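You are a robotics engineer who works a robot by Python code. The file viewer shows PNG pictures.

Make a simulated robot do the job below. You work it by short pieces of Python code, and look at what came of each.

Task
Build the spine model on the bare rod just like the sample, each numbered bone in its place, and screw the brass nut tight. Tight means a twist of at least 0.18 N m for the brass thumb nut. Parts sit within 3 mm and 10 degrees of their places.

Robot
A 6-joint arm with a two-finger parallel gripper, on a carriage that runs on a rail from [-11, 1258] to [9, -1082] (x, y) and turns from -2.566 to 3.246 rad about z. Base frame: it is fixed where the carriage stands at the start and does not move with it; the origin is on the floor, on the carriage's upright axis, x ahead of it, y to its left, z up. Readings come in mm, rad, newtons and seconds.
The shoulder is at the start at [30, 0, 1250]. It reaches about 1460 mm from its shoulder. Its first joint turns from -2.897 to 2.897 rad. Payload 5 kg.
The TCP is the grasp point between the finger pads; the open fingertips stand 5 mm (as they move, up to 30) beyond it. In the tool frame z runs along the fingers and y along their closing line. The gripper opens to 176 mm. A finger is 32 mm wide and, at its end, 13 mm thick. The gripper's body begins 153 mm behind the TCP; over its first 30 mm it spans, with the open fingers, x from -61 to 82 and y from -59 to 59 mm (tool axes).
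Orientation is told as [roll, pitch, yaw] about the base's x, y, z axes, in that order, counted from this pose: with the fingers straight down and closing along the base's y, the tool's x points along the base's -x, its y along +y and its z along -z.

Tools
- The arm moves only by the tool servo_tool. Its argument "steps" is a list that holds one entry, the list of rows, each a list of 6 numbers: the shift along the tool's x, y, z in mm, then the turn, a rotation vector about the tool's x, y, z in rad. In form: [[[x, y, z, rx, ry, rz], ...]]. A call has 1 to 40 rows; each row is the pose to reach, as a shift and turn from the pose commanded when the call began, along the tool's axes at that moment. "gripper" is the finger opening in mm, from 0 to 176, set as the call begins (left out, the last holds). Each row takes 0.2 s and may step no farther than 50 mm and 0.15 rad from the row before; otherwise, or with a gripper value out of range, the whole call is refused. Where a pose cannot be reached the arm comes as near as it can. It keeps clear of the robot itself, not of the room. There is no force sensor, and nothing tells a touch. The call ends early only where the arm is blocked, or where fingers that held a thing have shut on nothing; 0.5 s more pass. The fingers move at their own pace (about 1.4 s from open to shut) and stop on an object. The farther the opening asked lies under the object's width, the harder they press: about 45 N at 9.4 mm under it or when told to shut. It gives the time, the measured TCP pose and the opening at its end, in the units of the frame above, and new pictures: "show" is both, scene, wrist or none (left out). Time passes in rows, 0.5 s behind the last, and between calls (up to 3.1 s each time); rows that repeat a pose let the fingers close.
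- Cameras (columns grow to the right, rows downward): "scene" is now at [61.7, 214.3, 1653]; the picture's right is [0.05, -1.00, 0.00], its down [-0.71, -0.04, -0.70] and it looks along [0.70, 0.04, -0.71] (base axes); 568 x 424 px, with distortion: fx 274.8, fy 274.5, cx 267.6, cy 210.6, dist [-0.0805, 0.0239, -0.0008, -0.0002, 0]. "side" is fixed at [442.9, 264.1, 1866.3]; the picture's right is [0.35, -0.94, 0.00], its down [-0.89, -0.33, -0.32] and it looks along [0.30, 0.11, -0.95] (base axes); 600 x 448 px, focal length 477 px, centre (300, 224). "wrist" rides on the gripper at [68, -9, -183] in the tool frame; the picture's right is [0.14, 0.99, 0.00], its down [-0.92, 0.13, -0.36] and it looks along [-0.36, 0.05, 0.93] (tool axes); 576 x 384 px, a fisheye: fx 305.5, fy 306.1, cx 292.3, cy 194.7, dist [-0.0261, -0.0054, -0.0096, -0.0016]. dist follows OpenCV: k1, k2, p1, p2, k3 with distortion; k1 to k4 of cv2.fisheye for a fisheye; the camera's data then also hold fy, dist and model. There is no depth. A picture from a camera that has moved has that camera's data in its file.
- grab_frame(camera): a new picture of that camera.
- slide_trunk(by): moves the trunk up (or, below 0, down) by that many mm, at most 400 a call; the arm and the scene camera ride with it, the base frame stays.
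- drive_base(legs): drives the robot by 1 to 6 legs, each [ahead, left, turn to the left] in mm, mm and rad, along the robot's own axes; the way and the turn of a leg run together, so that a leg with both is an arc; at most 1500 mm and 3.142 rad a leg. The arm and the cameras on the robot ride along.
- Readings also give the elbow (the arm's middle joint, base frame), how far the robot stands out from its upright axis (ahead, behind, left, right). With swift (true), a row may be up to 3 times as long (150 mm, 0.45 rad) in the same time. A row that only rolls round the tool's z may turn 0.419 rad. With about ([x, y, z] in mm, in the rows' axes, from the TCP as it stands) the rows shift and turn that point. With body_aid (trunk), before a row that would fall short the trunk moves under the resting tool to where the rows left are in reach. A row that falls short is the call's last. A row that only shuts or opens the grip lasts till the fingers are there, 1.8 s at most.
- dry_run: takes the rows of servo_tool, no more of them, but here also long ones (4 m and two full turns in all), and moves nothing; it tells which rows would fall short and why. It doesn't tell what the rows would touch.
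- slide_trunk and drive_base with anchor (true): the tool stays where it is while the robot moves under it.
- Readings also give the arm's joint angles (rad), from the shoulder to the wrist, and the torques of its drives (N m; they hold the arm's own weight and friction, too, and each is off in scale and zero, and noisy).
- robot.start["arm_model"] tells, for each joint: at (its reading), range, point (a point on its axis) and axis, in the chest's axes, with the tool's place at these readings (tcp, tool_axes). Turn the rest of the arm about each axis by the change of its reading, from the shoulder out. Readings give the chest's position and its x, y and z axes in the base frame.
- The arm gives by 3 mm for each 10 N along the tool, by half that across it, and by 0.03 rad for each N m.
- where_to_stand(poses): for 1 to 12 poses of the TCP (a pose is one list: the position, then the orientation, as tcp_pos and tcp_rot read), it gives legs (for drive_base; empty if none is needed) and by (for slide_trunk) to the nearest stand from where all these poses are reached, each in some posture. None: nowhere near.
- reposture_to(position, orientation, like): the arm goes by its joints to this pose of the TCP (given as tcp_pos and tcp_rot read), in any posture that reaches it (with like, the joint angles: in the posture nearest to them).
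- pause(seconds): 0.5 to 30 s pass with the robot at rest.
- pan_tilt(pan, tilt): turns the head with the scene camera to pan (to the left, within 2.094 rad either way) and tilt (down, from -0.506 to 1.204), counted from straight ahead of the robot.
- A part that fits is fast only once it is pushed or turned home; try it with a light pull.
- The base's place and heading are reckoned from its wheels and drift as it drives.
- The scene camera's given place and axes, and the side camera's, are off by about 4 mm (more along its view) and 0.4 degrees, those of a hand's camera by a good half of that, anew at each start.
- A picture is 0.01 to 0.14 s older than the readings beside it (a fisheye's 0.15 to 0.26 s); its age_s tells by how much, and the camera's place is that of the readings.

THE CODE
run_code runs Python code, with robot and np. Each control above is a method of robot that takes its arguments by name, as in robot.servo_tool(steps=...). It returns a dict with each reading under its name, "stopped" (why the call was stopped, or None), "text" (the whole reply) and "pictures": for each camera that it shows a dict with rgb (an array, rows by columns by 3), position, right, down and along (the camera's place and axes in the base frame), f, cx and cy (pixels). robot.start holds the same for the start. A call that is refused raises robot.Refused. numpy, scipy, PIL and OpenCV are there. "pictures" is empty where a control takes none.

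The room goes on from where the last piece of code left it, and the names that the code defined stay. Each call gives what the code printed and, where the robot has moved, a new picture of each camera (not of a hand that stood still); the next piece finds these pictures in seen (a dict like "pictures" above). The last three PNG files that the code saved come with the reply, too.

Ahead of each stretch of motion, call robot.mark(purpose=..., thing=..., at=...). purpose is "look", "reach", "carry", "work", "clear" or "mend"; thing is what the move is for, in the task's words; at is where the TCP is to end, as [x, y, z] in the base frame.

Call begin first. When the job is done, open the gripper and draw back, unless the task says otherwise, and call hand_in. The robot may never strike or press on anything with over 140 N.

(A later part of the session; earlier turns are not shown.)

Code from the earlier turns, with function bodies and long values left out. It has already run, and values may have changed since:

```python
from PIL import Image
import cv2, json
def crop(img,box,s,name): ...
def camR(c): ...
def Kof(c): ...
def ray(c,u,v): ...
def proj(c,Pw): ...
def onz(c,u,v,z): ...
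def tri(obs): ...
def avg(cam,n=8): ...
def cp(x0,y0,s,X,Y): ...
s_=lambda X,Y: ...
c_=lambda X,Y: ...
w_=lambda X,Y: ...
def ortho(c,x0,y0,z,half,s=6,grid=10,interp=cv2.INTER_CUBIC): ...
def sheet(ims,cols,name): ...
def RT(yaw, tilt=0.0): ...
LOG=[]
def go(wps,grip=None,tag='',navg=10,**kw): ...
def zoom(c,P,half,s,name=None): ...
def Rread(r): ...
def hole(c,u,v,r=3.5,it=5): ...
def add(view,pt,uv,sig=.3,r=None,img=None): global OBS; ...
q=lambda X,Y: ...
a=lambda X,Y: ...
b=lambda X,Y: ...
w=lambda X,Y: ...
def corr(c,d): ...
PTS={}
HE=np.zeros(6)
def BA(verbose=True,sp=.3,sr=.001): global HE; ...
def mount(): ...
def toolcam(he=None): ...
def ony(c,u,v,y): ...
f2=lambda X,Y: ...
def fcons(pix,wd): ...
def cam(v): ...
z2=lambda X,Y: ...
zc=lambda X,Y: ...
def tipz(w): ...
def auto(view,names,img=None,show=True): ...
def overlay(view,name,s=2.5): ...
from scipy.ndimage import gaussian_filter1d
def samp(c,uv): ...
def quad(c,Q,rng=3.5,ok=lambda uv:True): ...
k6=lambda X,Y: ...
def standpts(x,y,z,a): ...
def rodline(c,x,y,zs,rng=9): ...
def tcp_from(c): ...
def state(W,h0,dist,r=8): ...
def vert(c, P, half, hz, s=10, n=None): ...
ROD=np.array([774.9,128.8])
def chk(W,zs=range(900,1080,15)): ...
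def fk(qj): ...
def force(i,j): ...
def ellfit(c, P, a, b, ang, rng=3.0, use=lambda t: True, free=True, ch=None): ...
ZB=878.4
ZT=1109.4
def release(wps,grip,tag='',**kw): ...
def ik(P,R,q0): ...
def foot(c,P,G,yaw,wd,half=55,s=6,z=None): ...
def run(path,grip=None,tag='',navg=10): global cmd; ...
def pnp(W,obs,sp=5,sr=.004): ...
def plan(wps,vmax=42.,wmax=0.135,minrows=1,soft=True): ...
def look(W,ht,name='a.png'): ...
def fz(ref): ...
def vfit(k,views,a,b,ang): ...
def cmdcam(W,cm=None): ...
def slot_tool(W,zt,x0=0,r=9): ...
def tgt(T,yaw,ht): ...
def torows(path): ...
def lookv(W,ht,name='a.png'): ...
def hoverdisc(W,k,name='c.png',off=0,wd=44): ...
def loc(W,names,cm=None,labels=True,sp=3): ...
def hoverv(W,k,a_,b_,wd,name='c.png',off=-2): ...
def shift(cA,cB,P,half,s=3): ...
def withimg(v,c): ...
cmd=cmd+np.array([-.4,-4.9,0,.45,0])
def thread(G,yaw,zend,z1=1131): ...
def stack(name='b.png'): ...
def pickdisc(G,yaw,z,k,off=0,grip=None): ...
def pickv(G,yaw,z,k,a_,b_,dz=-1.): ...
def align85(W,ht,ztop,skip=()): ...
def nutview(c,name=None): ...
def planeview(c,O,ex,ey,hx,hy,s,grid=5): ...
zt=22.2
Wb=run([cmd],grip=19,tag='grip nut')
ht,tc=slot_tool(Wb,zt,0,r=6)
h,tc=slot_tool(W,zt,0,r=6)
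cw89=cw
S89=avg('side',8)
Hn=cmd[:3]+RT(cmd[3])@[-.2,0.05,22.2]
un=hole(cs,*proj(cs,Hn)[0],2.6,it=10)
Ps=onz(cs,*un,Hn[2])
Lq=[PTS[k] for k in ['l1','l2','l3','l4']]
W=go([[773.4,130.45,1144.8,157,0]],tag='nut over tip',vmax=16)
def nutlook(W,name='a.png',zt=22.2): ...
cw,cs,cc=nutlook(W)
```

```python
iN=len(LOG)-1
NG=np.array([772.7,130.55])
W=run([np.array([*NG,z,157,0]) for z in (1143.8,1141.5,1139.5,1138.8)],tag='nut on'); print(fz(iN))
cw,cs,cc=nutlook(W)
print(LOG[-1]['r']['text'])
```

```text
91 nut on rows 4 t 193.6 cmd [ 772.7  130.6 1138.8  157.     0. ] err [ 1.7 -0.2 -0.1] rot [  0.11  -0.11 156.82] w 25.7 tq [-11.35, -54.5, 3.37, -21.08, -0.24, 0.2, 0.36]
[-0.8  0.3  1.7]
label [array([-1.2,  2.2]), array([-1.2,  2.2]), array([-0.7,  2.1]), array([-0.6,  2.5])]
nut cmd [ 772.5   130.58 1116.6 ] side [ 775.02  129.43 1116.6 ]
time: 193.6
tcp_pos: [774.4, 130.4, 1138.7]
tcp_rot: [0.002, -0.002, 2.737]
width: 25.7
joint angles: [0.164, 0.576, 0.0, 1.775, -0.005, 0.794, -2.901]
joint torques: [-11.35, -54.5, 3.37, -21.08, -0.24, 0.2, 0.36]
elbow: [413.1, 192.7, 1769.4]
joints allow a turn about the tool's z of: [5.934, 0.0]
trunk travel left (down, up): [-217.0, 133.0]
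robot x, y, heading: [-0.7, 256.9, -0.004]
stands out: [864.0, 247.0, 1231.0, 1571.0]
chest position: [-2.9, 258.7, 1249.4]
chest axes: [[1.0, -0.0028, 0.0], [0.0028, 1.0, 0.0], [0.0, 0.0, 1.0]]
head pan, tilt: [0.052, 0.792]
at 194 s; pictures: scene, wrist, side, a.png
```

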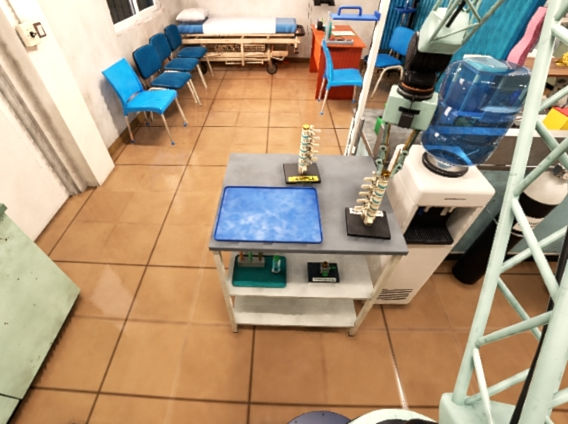

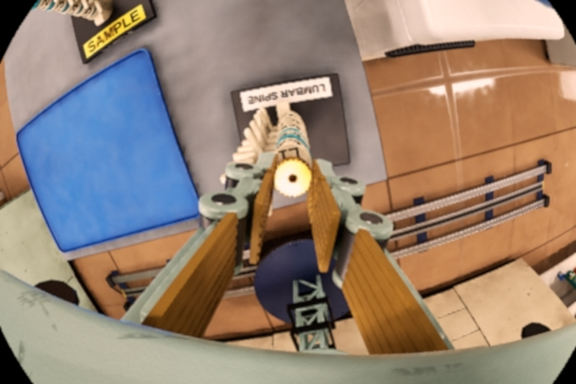

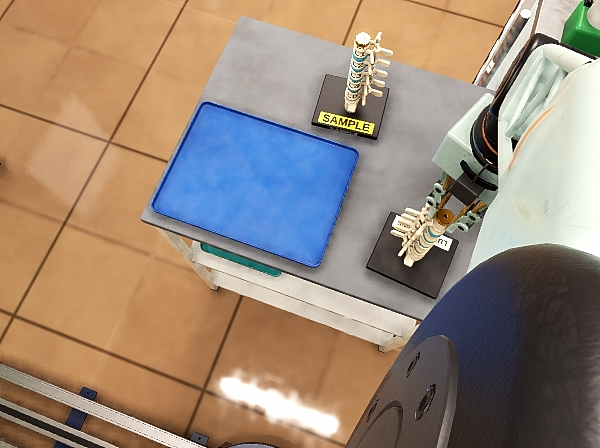

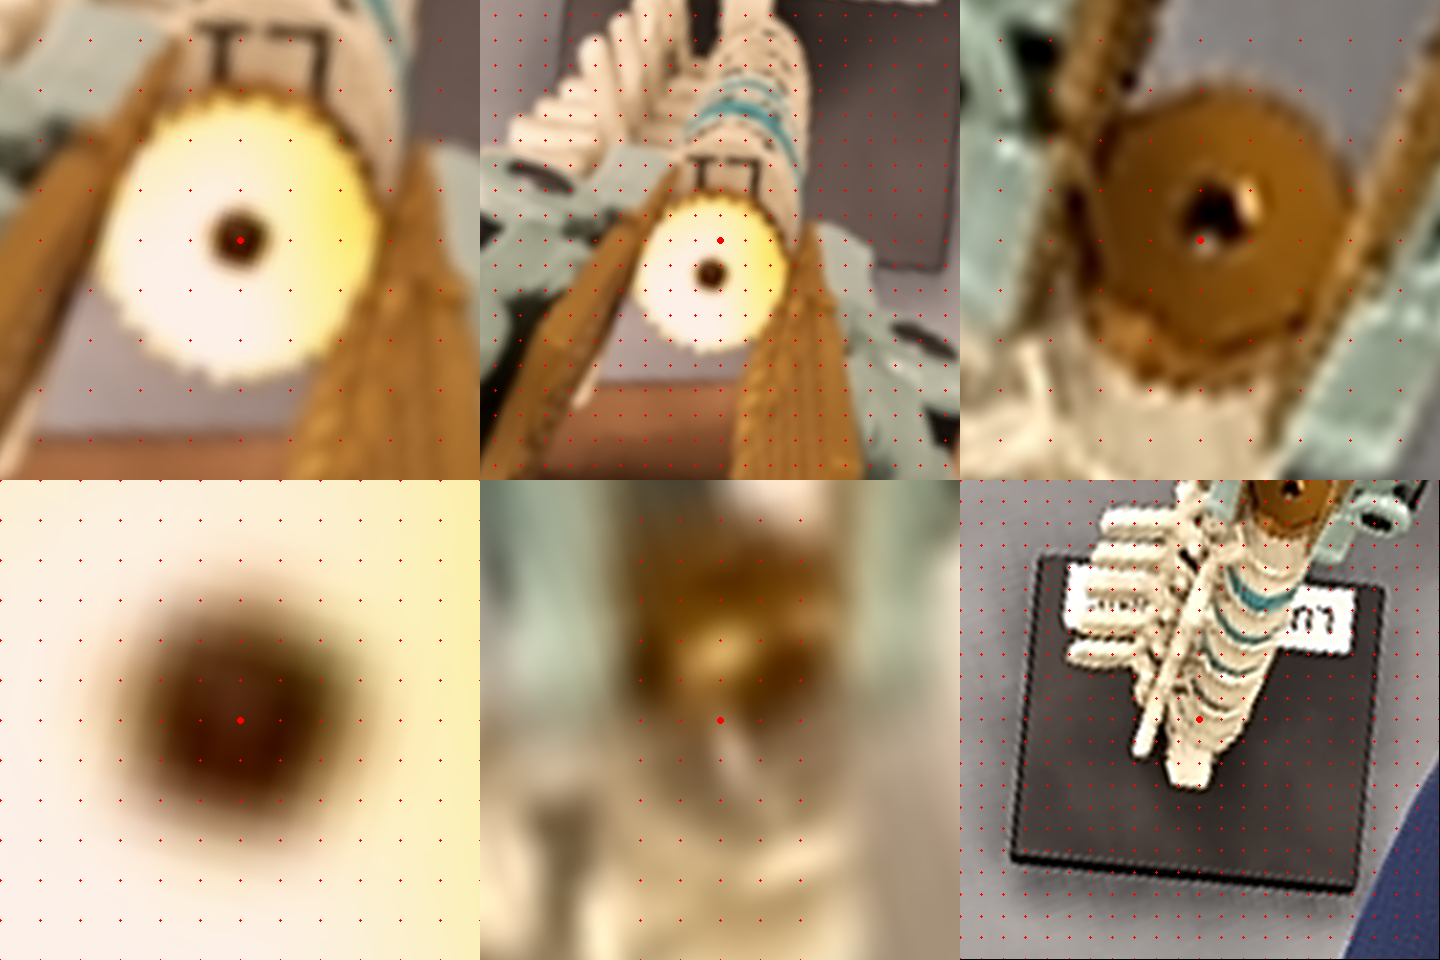

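```python
W=run([np.array([*NG,z,157,0]) for z in (1136.5,1134.8,1134.5)],tag='nut on'); print(fz(iN))
cw,cs,cc=nutlook(W)
```

```text
92 nut on rows 3 t 194.3 cmd [ 772.7  130.6 1134.5  157.     0. ] err [1.  0.4 0.7] rot [  0.11   0.   156.82] w 25.7 tq [-11.85, -54.55, 2.12, -21.06, -0.15, 0.54, 0.22]
[ 0.1 -0.2  0.8]
label [array([-1.3,  2.2]), array([-1.5,  2.2]), array([-0.8,  2.1]), array([-0.7,  2.3])]
nut cmd [ 772.5   130.58 1112.3 ] side [ 775.91  128.7  1112.3 ]
at 194 s; pictures: scene, wrist, side, a.png
```

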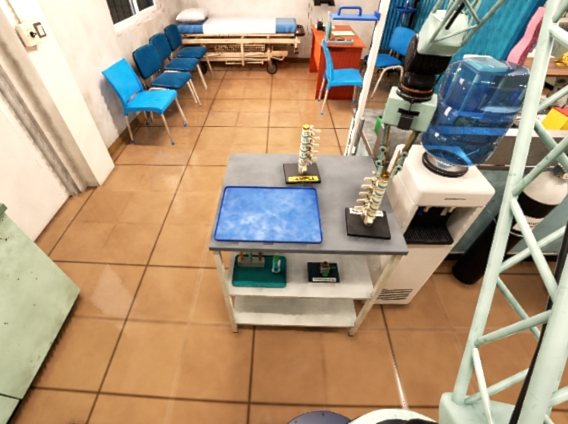

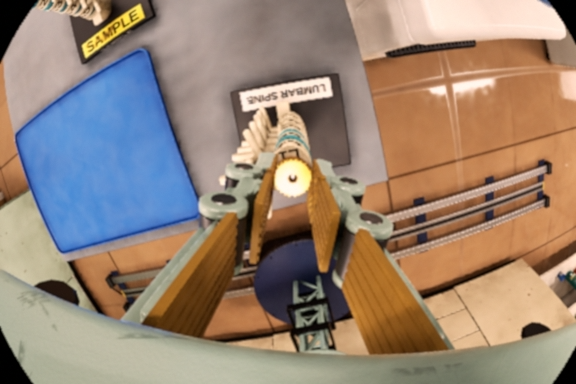

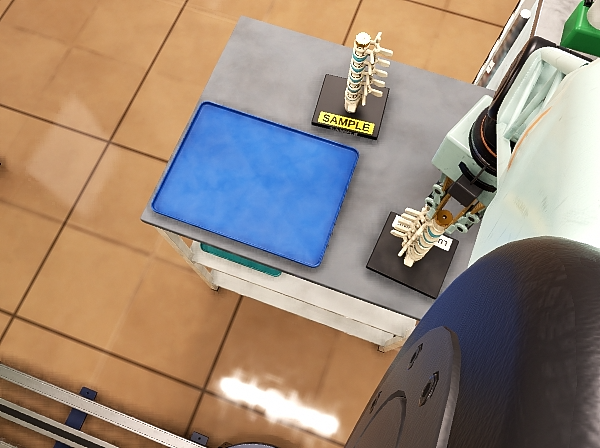

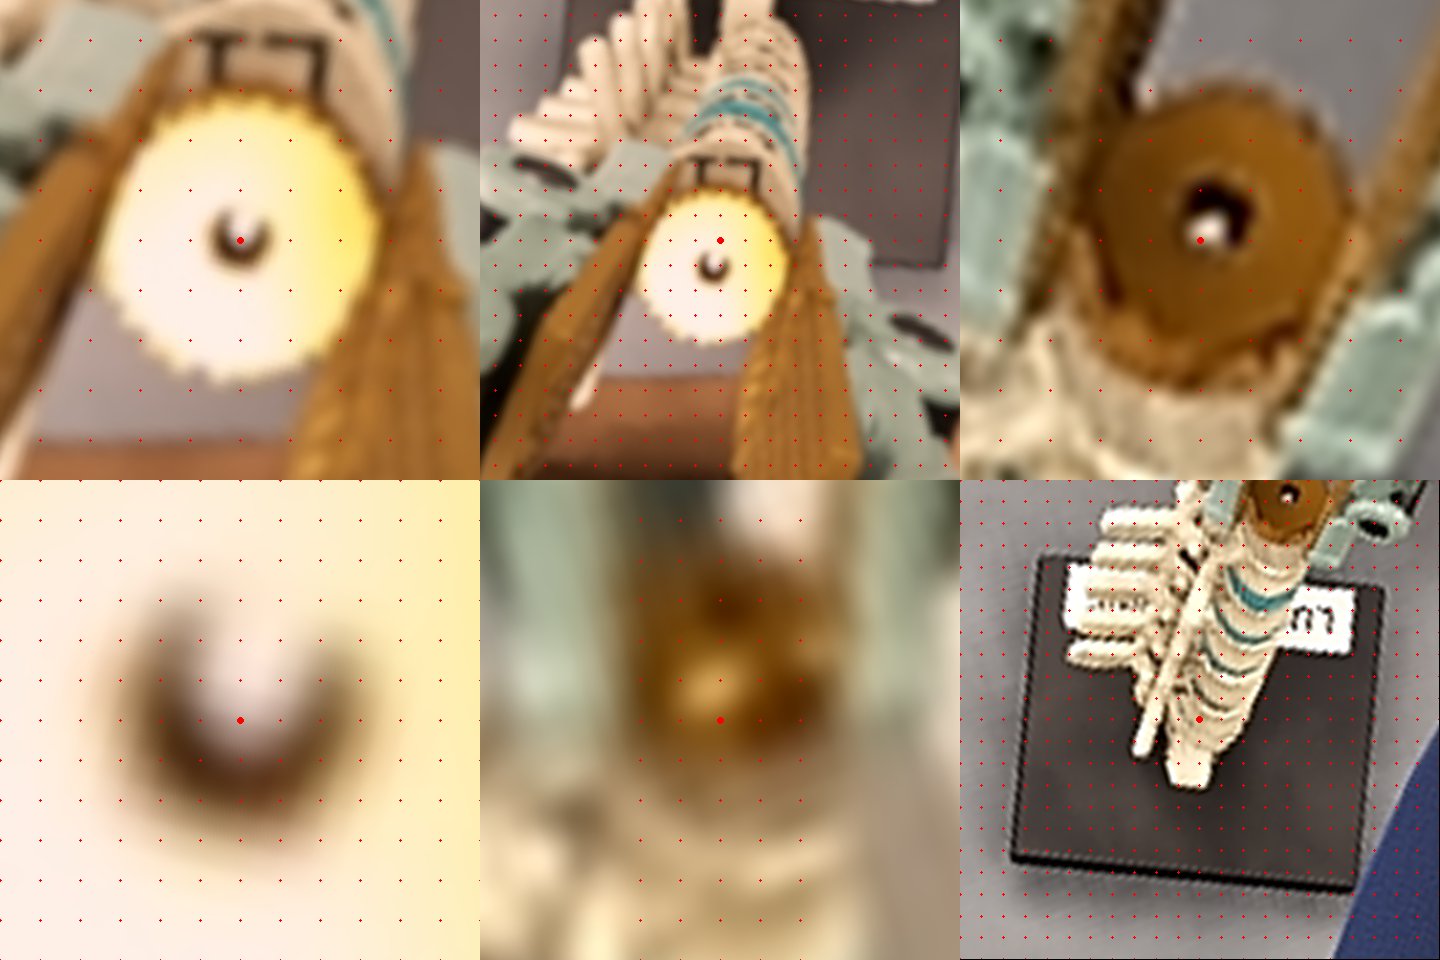

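```python
W=run([np.array([*NG,z,157,0]) for z in (1132.3,1130.6,1130.3)],tag='nut on'); print(fz(iN))
cw,cs,cc=nutlook(W)
for i in range(90,len(LOG)): print(i,(tcp_from(corr(LOG[i]['W'],HE))[0]-LOG[i]['cmd'][:3]).round(1),(fk(LOG[i]['r']['joint angles'])[2][2]+1250.2-LOG[i]['cmd'][2]).round(1))
```

```text
93 nut on rows 3 t 195.0 cmd [ 772.7  130.6 1130.3  157.     0. ] err [ 1.4 -1.5  1.6] rot [  0.11   0.   156.82] w 25.0 tq [-12.14, -51.15, 2.58, -19.25, -0.05, 0.29, 0.27]
[-0.6 -0.5  6.2]
label [array([-1.5,  2.2]), array([-1.3,  2.1]), array([-0.8,  2.3]), array([-0.7,  2.3])]
nut cmd [ 772.5   130.58 1108.1 ] side [ 777.54  128.26 1108.1 ]
90 [ 0.3 -0.4  0.9] -0.6
91 [ 1.   0.  -0.1] -0.3
92 [1.  1.3 0.9] 1.0
93 [ 0.4 -0.2  2.3] 1.1
at 195 s; pictures: scene, wrist, side, a.png
```

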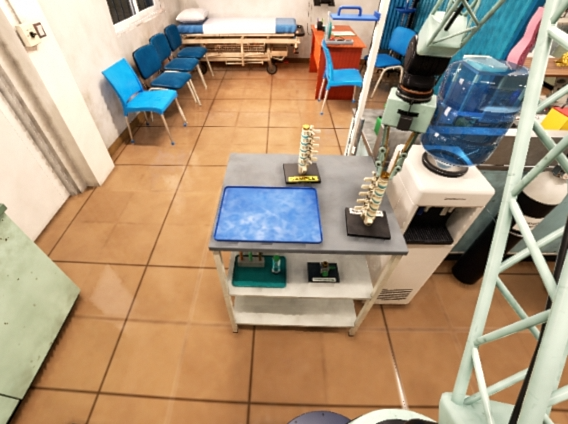

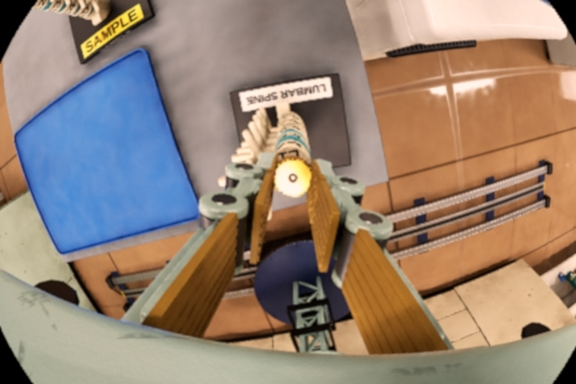

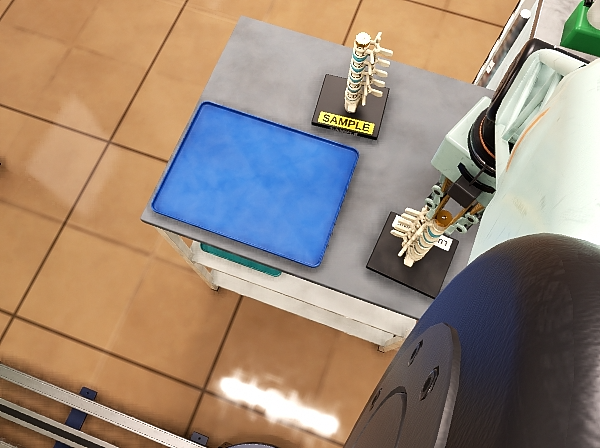

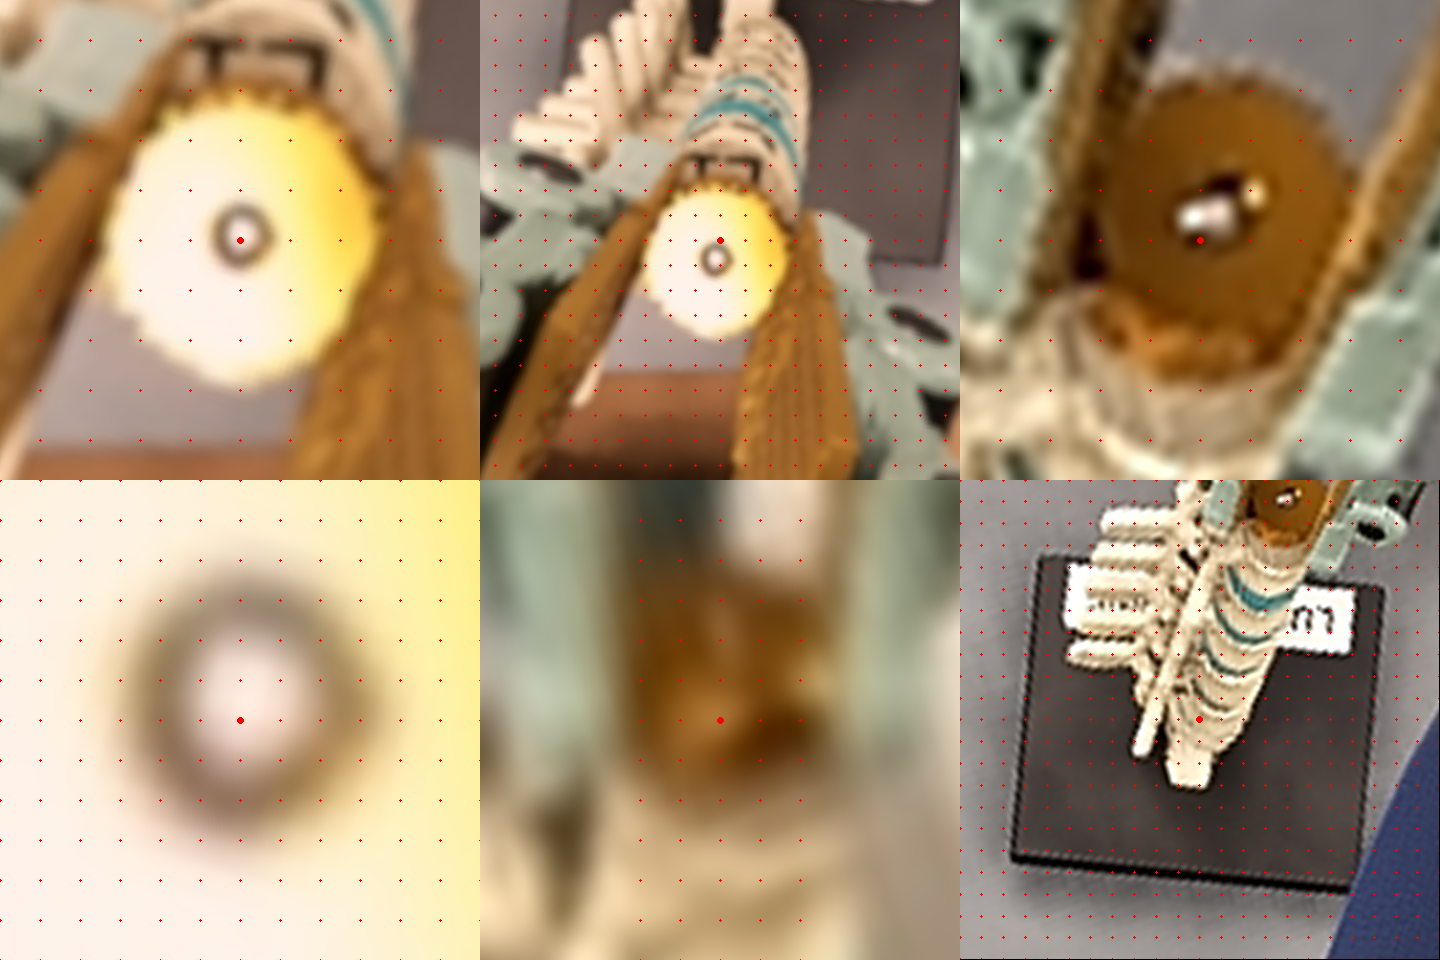

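```python
robot.mark(purpose='work',thing='brass nut',at=[float(NG[0]),float(NG[1]),1130.3])
def turn(deg,grip=None,step=20,dz=0,tag='turn'):
    n=int(np.ceil(abs(deg)/step))+1; w=np.ones(n); 
    if n>2: w[0]=.6; w[-1]=.4
    s=np.cumsum(w)/w.sum(); c0=cmd.copy()
    W=run([c0+np.array([0,0,dz*t,deg*t,0]) for t in s],grip=grip,tag=tag)
    r=LOG[-1]['r']; p,e=tcp_from(corr(W,HE)); wrap=lambda a:(a+180)%360-180
    print('  F',fz(iN),'t7',round(r['joint torques'][6]-.31,2),'yaw lag',round(wrap(np.degrees(r['tcp_rot'][2])-cmd[3]),2),round(wrap(e[2]-cmd[3]),2),'z',round(r['tcp_pos'][2],1),round(p[2],1))
    return W
def standchk():
    cs=withimg('S',avg('side',4)); c0=withimg('S',S89)
    print('  stand',[shift(c0,cs,P,12).tolist() for P in ([712,214,ZB],[849,202,ZB])])
W=turn(-72,grip=22); standchk()
cw,cs,cc=nutlook(W)
```

```text
94 turn rows 5 t 196.4 cmd [ 772.7  130.6 1130.3   85.     0. ] err [2.4 1.1 2.5] rot [-0.23  0.06 85.03] w 25.0 tq [-11.06, -52.14, 2.41, -17.6, -0.26, 1.54, 0.24]
  F [ 3.2 -0.2  4.2] t7 -0.07 yaw lag 0.03 0.07 z 1132.8 1132.7
  stand [[-0.01, -0.0, 1.0], [0.01, 0.02, 1.0]]
label [array([ 0.6, -3.3]), array([ 0.7, -3.2]), array([-6.6, -1.4]), array([-6.8, -2.6])]
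nut cmd [ 772.67  130.75 1108.1 ] side [ 775.41  123.41 1108.1 ]
at 196 s; pictures: scene, wrist, side, a.png
```

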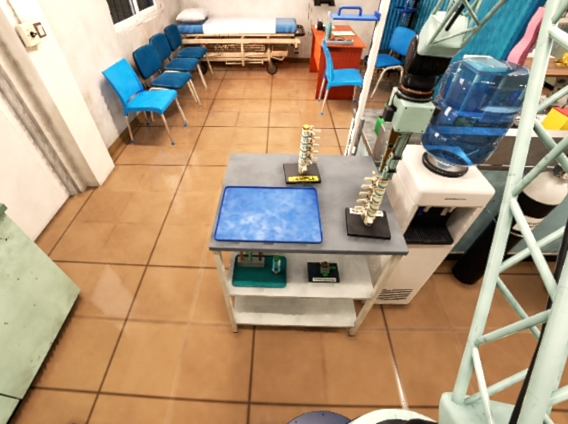

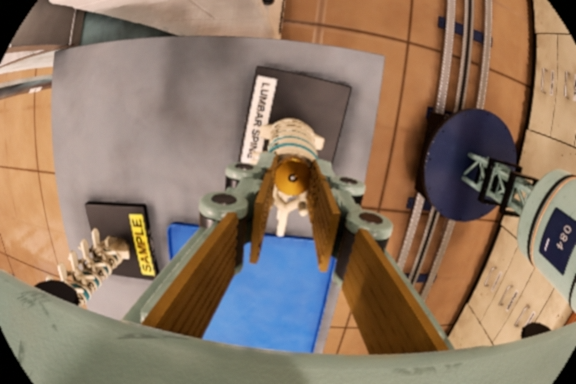

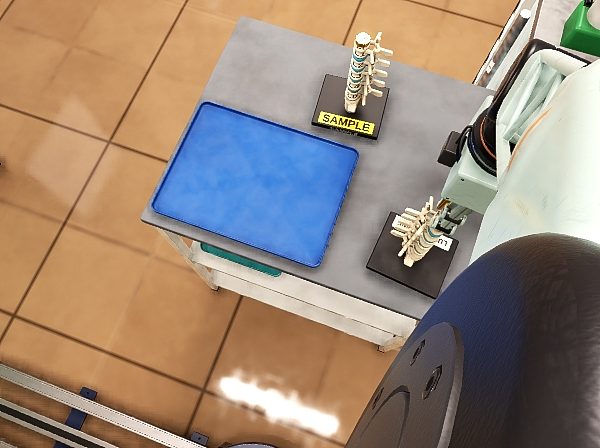

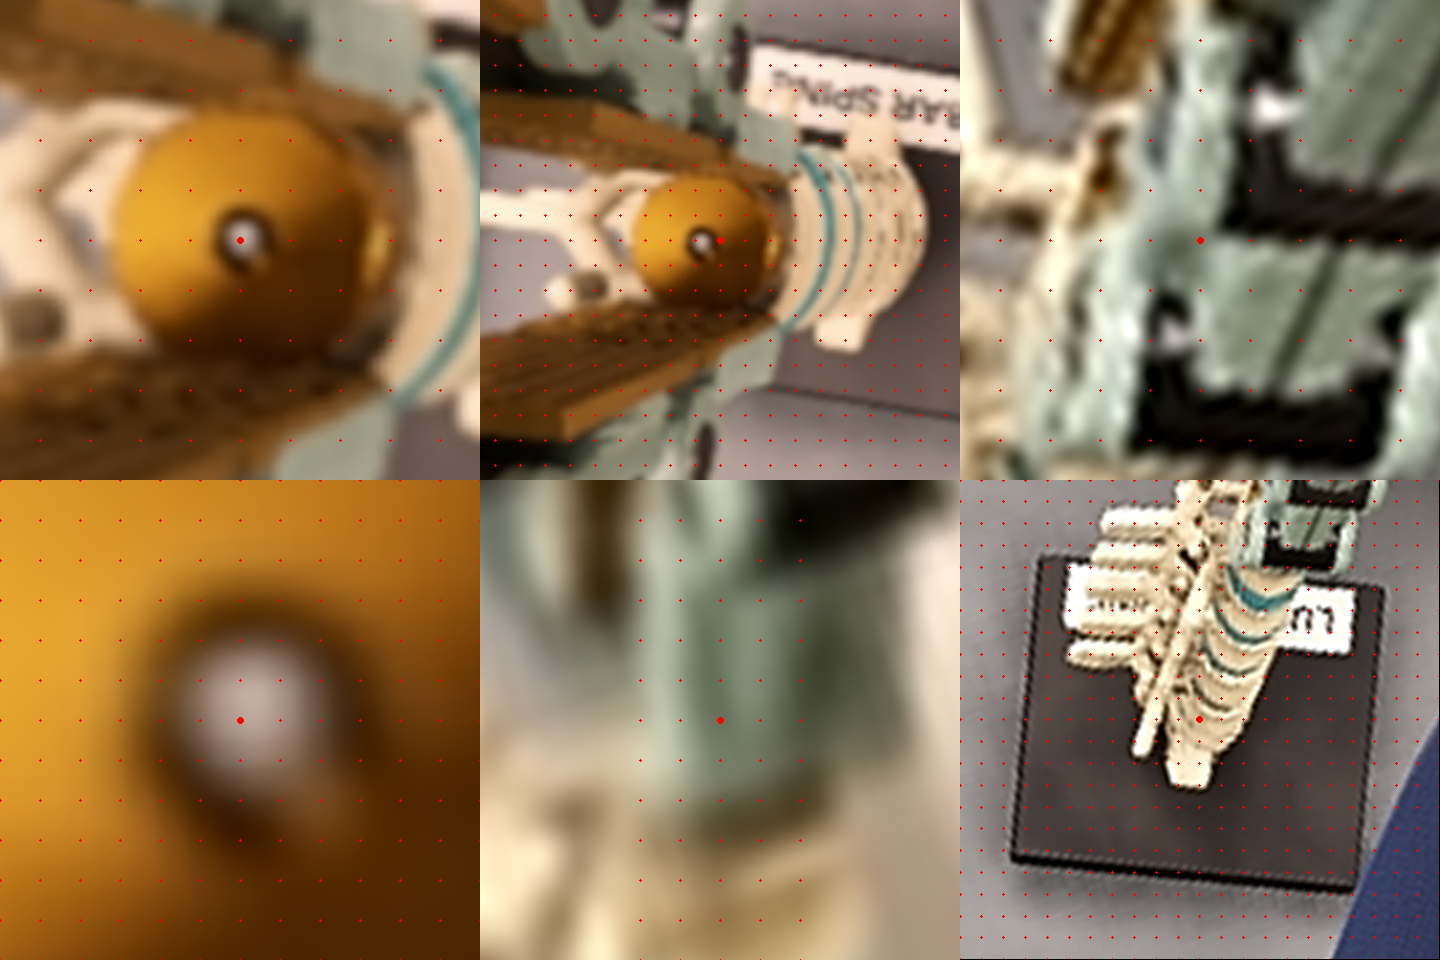

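```python
def turn(deg,grip=None,step=21,d=(0,0,0),tag='turn'):
    n=int(np.ceil(abs(deg)/step))+1; w=np.ones(n)
    if n>2: w[0]=.6; w[-1]=.4
    s=np.cumsum(w)/w.sum(); c0=cmd.copy()
    W=run([c0+np.array([*d,deg,0])*t for t in s],grip=grip,tag=tag,navg=6)
    r=LOG[-1]['r']; p,e=tcp_from(corr(W,HE)); wrap=lambda a:(a+180)%360-180
    print('  F',fz(iN),'t7',round(r['joint torques'][6]-.31,2),'yaw lag',round(wrap(np.degrees(r['tcp_rot'][2])-cmd[3]),2),round(wrap(e[2]-cmd[3]),2),'z',round(r['tcp_pos'][2],1),round(p[2],1))
    return W
def standchk():
    cs=withimg('S',avg('side',4)); c0=withimg('S',S89)
    o=np.array([shift(c0,cs,P,12) for P in ([712,214,ZB],[849,202,ZB])]); print('  stand',o.tolist()); return np.abs(o[:,:2]).max()
for k in range(3):
    W=turn(-87); m=standchk()
    if m>1 or abs(LOG[-1]['r']['joint torques'][6]-.31)>.25: break
cw,cs,cc=nutlook(W)
```

```text
95 turn rows 6 t 197.9 cmd [ 772.7  130.6 1130.3   -2.     0. ] err [ 2.8 -0.1  2.7] rot [-0.4  -0.52 -2.18] w 25.0 tq [-13.6, -50.5, 2.28, -14.72, 0.44, 2.4, 0.38]
  F [ 5.3 -3.6  6.6] t7 0.07 yaw lag -0.18 -0.14 z 1133.0 1132.1
  stand [[-0.03, 0.0, 1.0], [0.09, -0.02, 0.99]]
96 turn rows 6 t 199.5 cmd [ 772.7  130.6 1130.3  -89.     0. ] err [ 2.  -1.7  2.2] rot [  0.29   0.   -88.98] w 25.0 tq [-15.91, -53.15, 2.18, -17.18, -0.08, 1.64, 0.67]
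  F [ 3.2 -2.1  3.7] t7 0.36 yaw lag 0.02 0.0 z 1132.5 1131.7
  stand [[-0.03, 0.0, 1.0], [0.02, 0.02, 1.0]]
label [array([-0.3, -0.6]), array([0.2, 1.2]), array([-4.2, -0. ]), array([-3.8, -0.1])]
nut cmd [ 772.75  130.35 1108.1 ] side [ 761.69  128.32 1108.1 ]
at 199 s; pictures: scene, wrist, side, a.png
```

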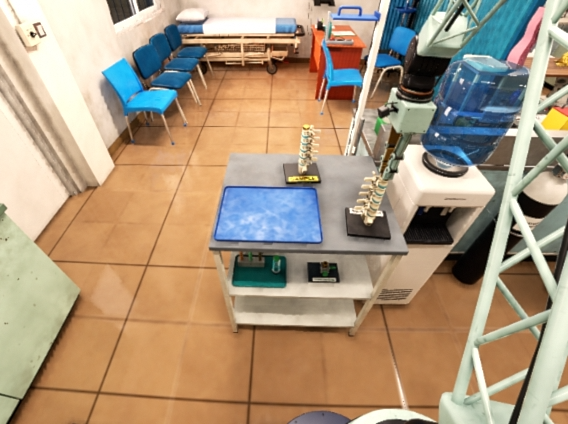

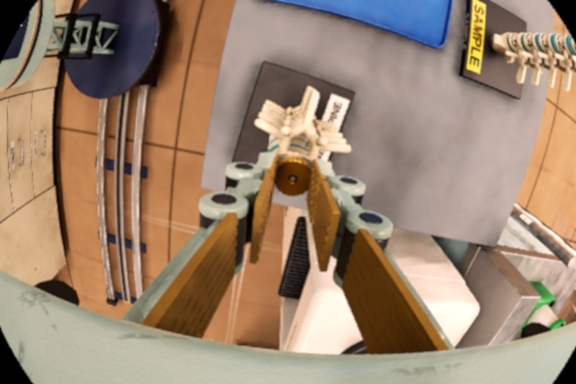

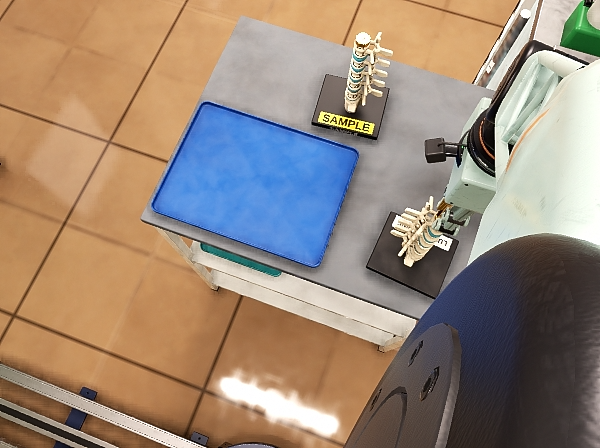

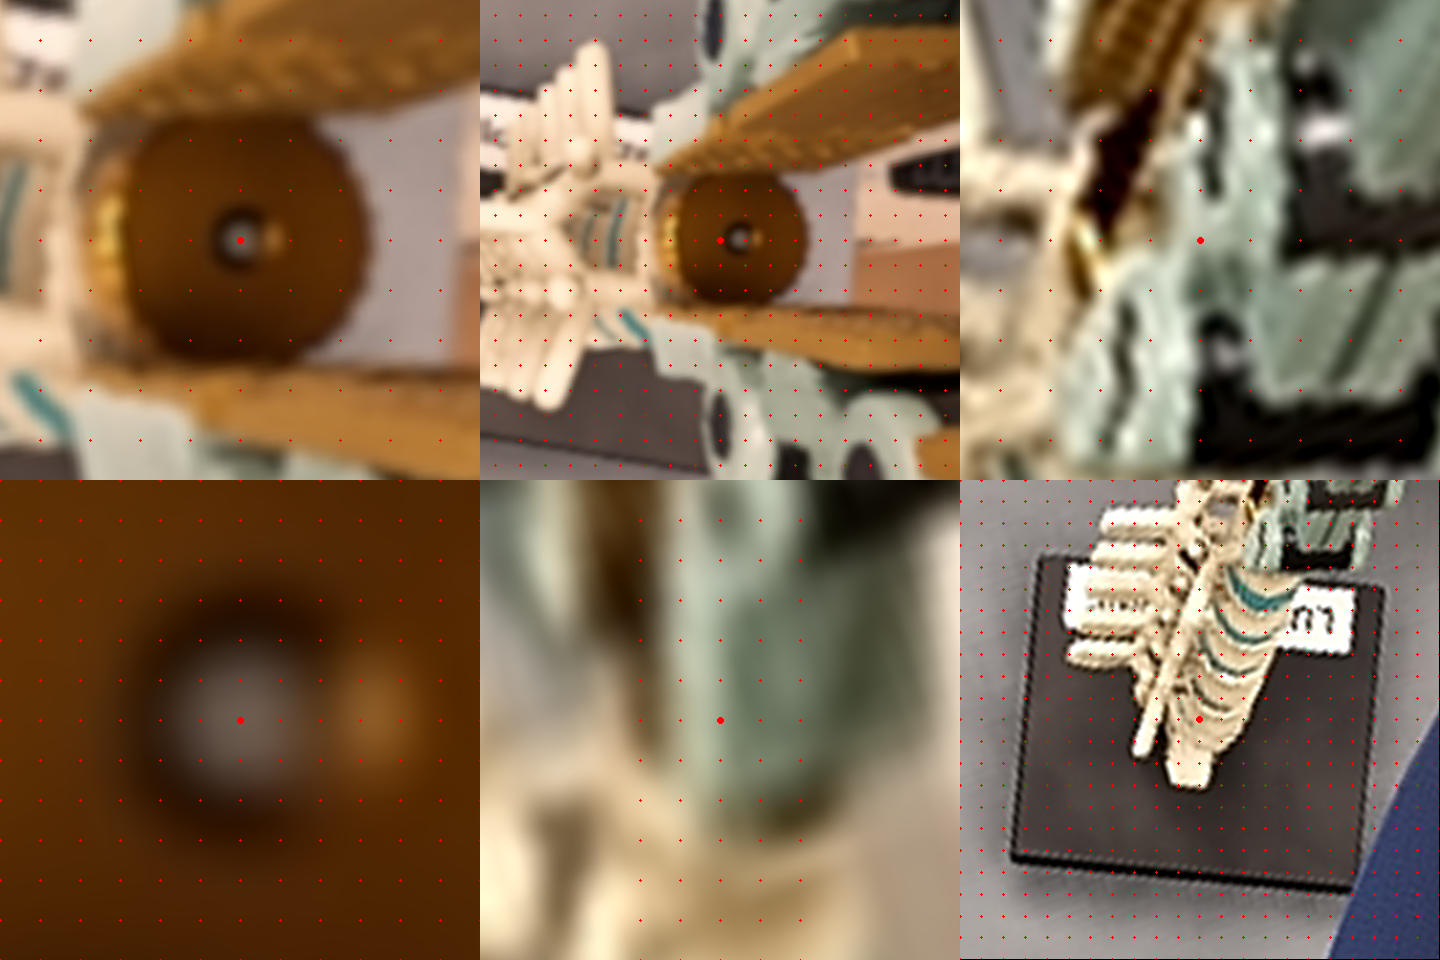

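```python
t7=[l['r']['joint torques'][6] for l in LOG[14:94]]; print(np.mean(t7),np.std(t7))
try: W=turn(-44,d=(.6,-.3,0))
except robot.Refused as ex:
    print('refused',ex); W=turn(-44,d=(.6,-.3,0),step=7.5)
m=standchk()
cw,cs,cc=nutlook(W)
```

```text
0.301875 0.10211627869737519
97 turn rows 4 t 200.6 cmd [ 773.3  130.2 1130.3 -133.     0. ] err [ 1.  -0.8  1.9] rot [   0.06   -0.29 -132.98] w 25.0 tq [-13.45, -53.29, 2.39, -21.64, 0.54, -0.56, 0.34]
  F [-3.5 -2.5  3.8] t7 0.03 yaw lag 0.02 0.07 z 1132.2 1132.2
  stand [[-0.03, 0.01, 1.0], [0.02, 0.02, 1.0]]
label [array([ 2.3, -1.7]), array([ 1.9, -1.2]), array([-5. ,  0.5]), array([-5.1, -1.6])]
nut cmd [ 773.2   130.07 1108.1 ] side [ 779.87  135.27 1108.1 ]
at 201 s; pictures: scene, wrist, side, a.png
```

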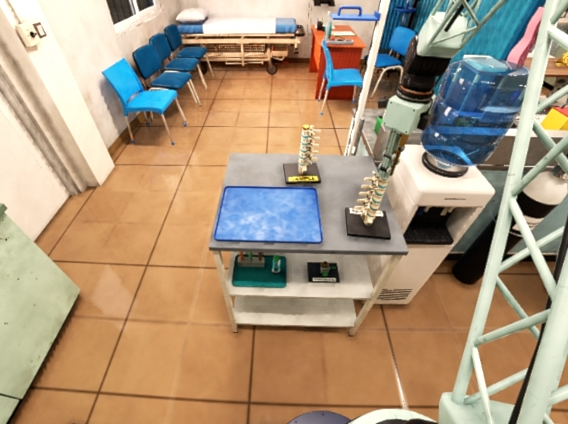

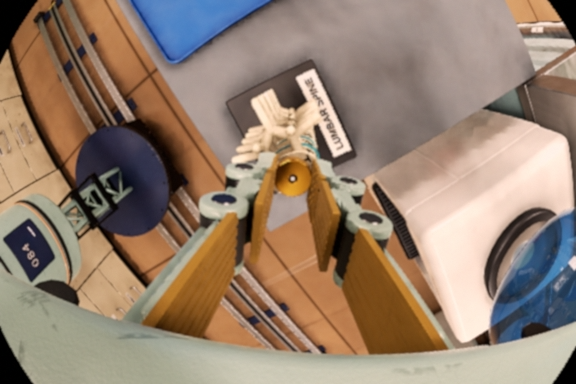

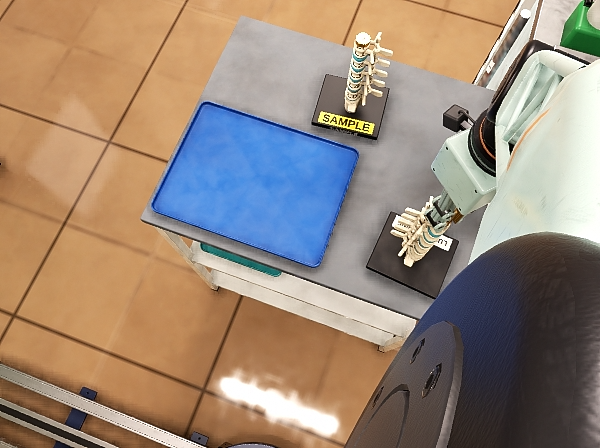

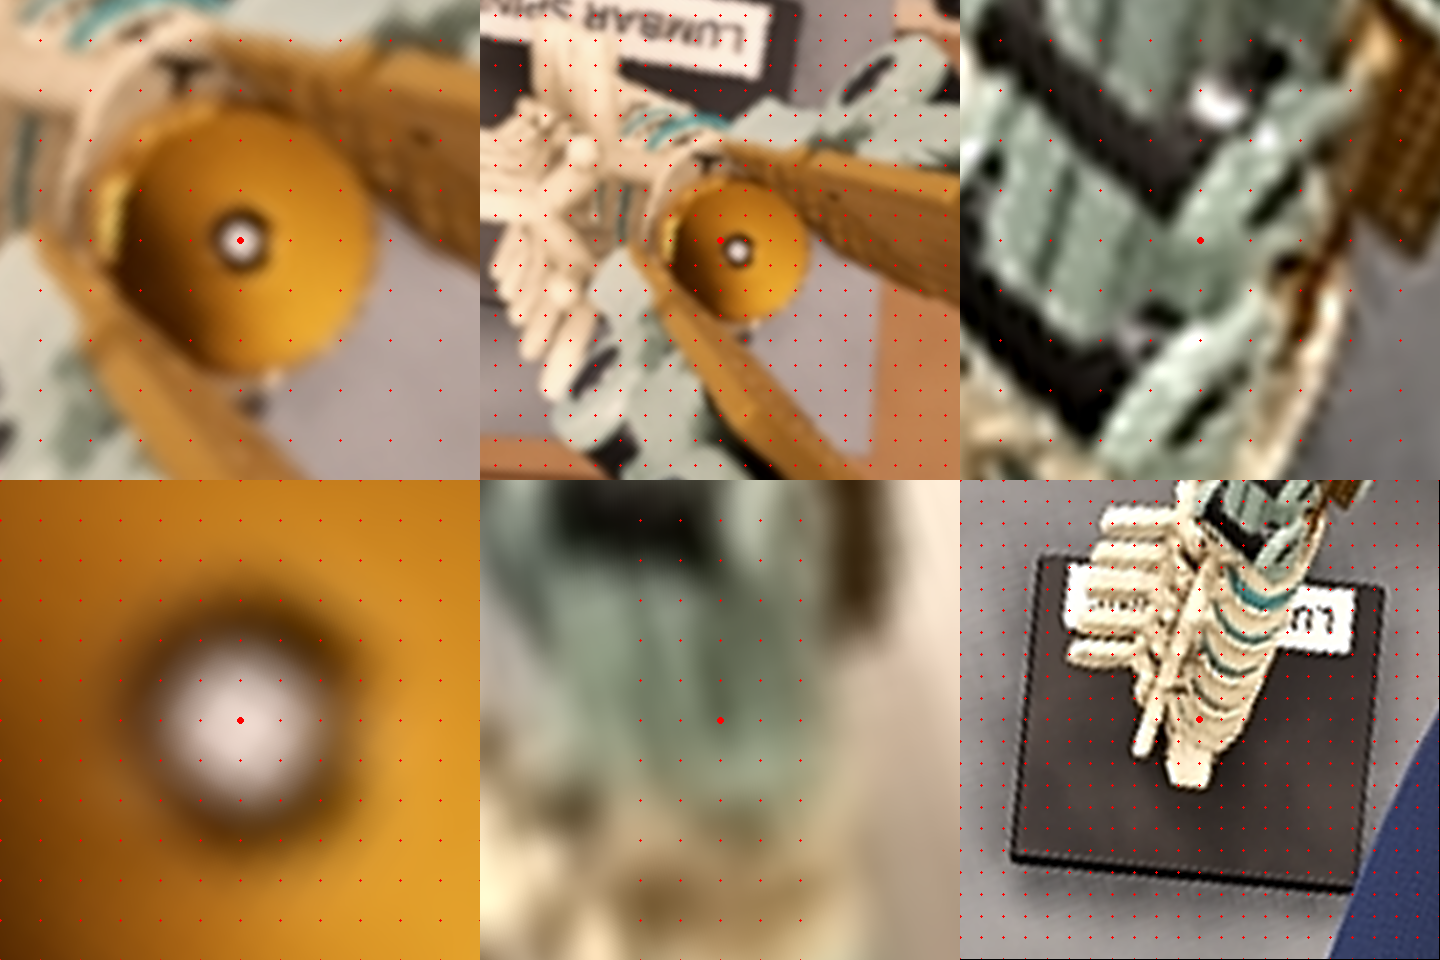

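```python
def polar(W,zt=22.2,c0=(0.1,0)):
    tc=toolcam(); a=np.radians(np.arange(0,360,.25)); r=np.linspace(10,18,80); A,Rr=np.meshgrid(a+np.pi/2,r)
    uv=proj(tc,np.c_[(c0[0]+Rr*np.cos(A)).ravel(),(c0[1]+Rr*np.sin(A)).ravel(),np.full(A.size,zt)]).astype(np.float32)
    return cv2.remap(W['rgb'],uv[:,0].reshape(A.shape),uv[:,1].reshape(A.shape),cv2.INTER_CUBIC)
sheet([Image.fromarray(polar(LOG[i]['W'])) for i in (88,90,92,93,94,95,96,97)],1,'a.png')
sheet([Image.fromarray(LOG[i]['W']['rgb']).crop((268,150,318,203)).resize((450,477),Image.LANCZOS) for i in (92,93,94,95,96,97)],3,'b.png')
```

```text
at 201 s; pictures: a.png, b.png
```

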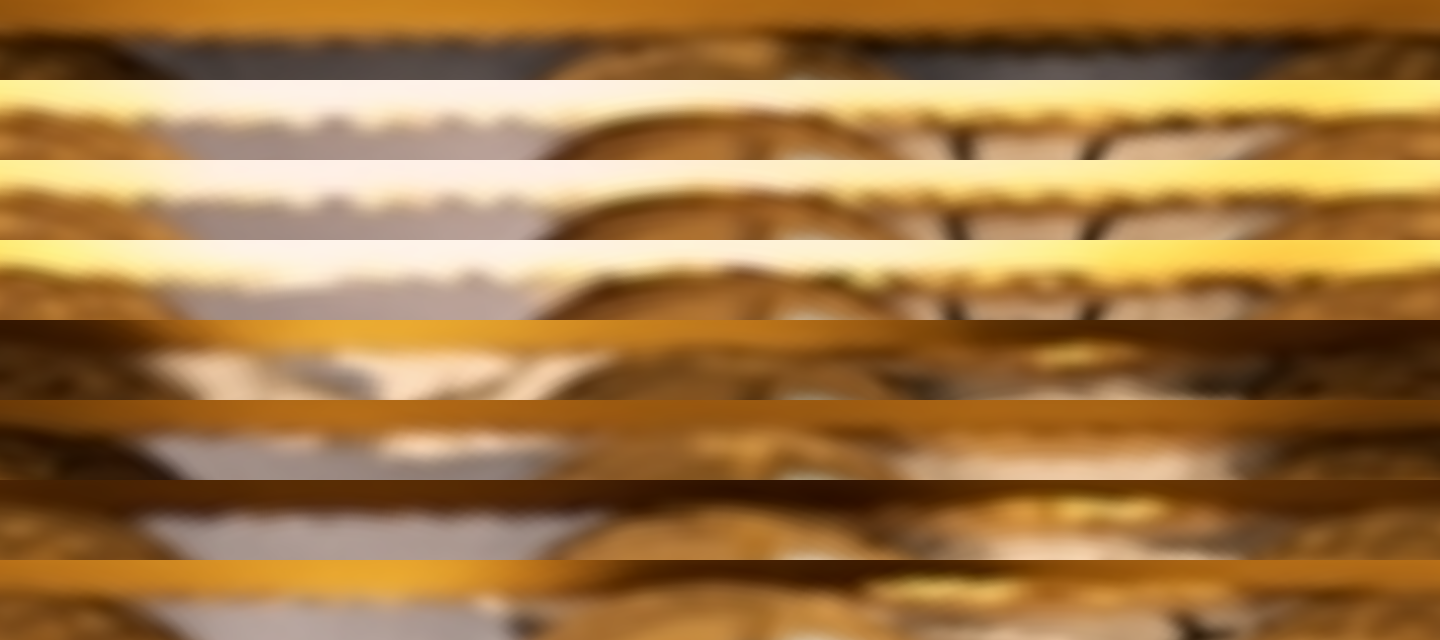

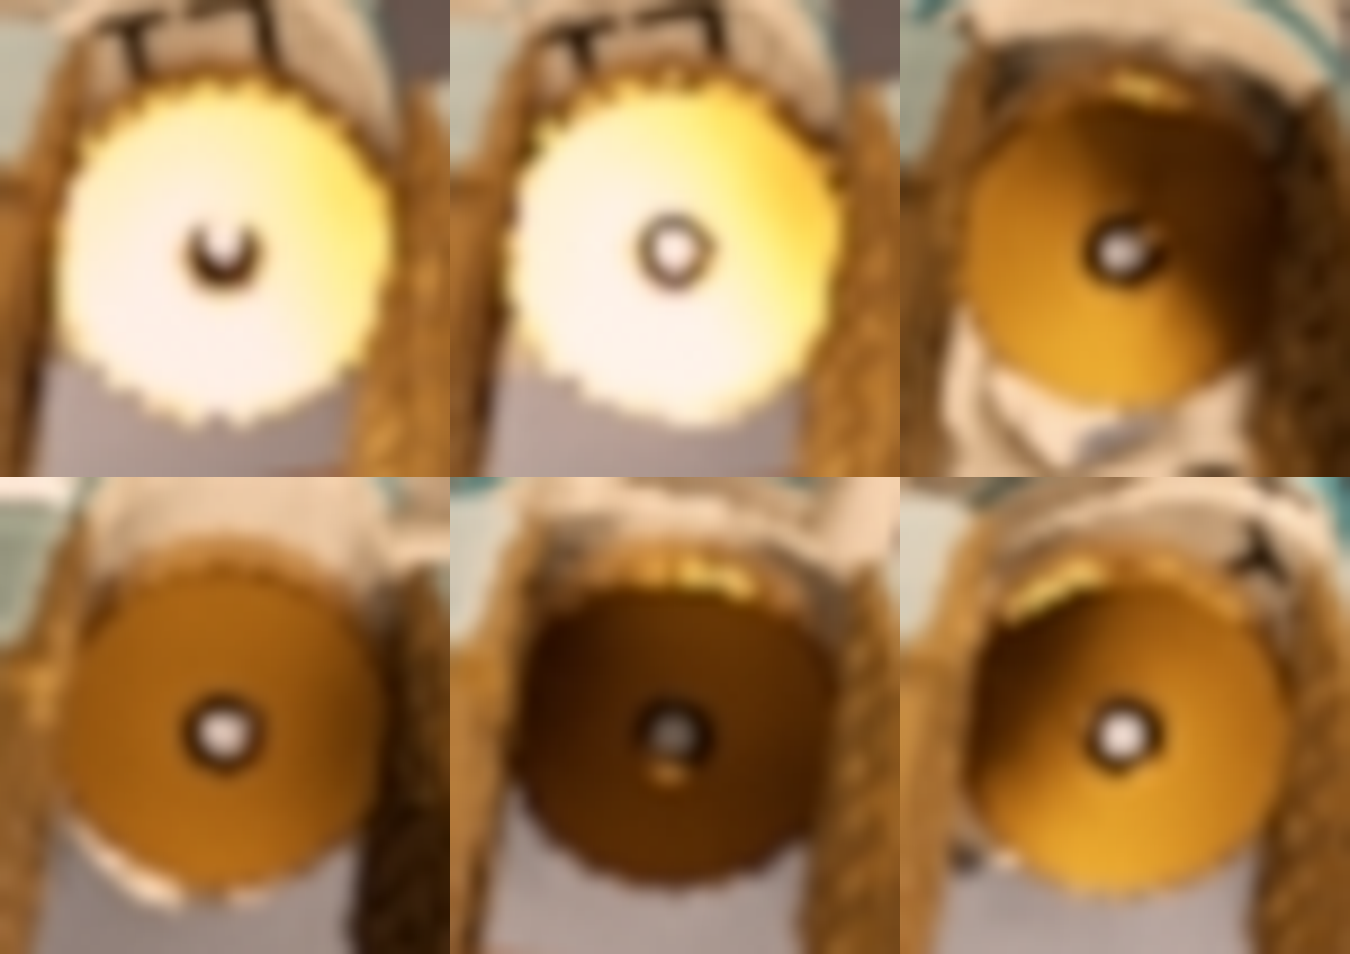

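```python
def knurl(W,Ns=None,zt=22.2,c0=(0.1,0)):
    P=polar(W,zt,c0).astype(float); a=np.radians(np.arange(0,360,.25)); inner=gaussian_filter1d(P[8:16].mean(0),25,axis=0); outer=gaussian_filter1d(P[52:60].mean(0),25,axis=0)
    d=inner-outer; e=P[24:44].mean(0); e=e-gaussian_filter1d(e,25,axis=0); sgl=(e*d).sum(1)/((d*d).sum(1)+900)
    w=np.zeros(1440); w[170:550]=np.hanning(380)**.5
    f=lambda N:(sgl*w*np.exp(-1j*N*(a-np.pi/2))).sum()/w.sum()
    best=max(range(20,50),key=lambda N:abs(f(N)))
    return best,[(N,round(abs(f(N))*100,1),round(np.degrees(np.angle(f(N))))) for N in (Ns or [best])]
for i in (87,88,90,92,93,94,95,96,97): print(i,knurl(LOG[i]['W'],[30]))
W=turn(-44,d=(-.2,0,0)); standchk(); print(knurl(W,[30]))
```

```text
87 (24, [(30, np.float64(0.3), 92)])
88 (24, [(30, np.float64(0.2), -87)])
90 (24, [(30, np.float64(0.4), -103)])
92 (24, [(30, np.float64(0.3), -86)])
93 (23, [(30, np.float64(0.7), 84)])
94 (23, [(30, np.float64(0.1), 157)])
95 (25, [(30, np.float64(0.6), -92)])
96 (24, [(30, np.float64(0.3), -14)])
97 (22, [(30, np.float64(0.3), -38)])
98 turn rows 4 t 201.7 cmd [ 773.1  130.2 1130.3 -177.     0. ] err [1.1 0.2 0.2] rot [   0.29    0.17 -177.33] w 25.0 tq [-13.54, -52.95, 2.84, -21.25, 0.45, 1.01, 0.1]
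  F [ 0.9 -2.9  0.7] t7 -0.21 yaw lag -0.33 -0.22 z 1130.5 1131.3
  stand [[-0.03, 0.01, 1.0], [0.02, 0.02, 1.0]]
(24, [(30, np.float64(0.3), 78)])
at 202 s; pictures: scene, wrist, side
```

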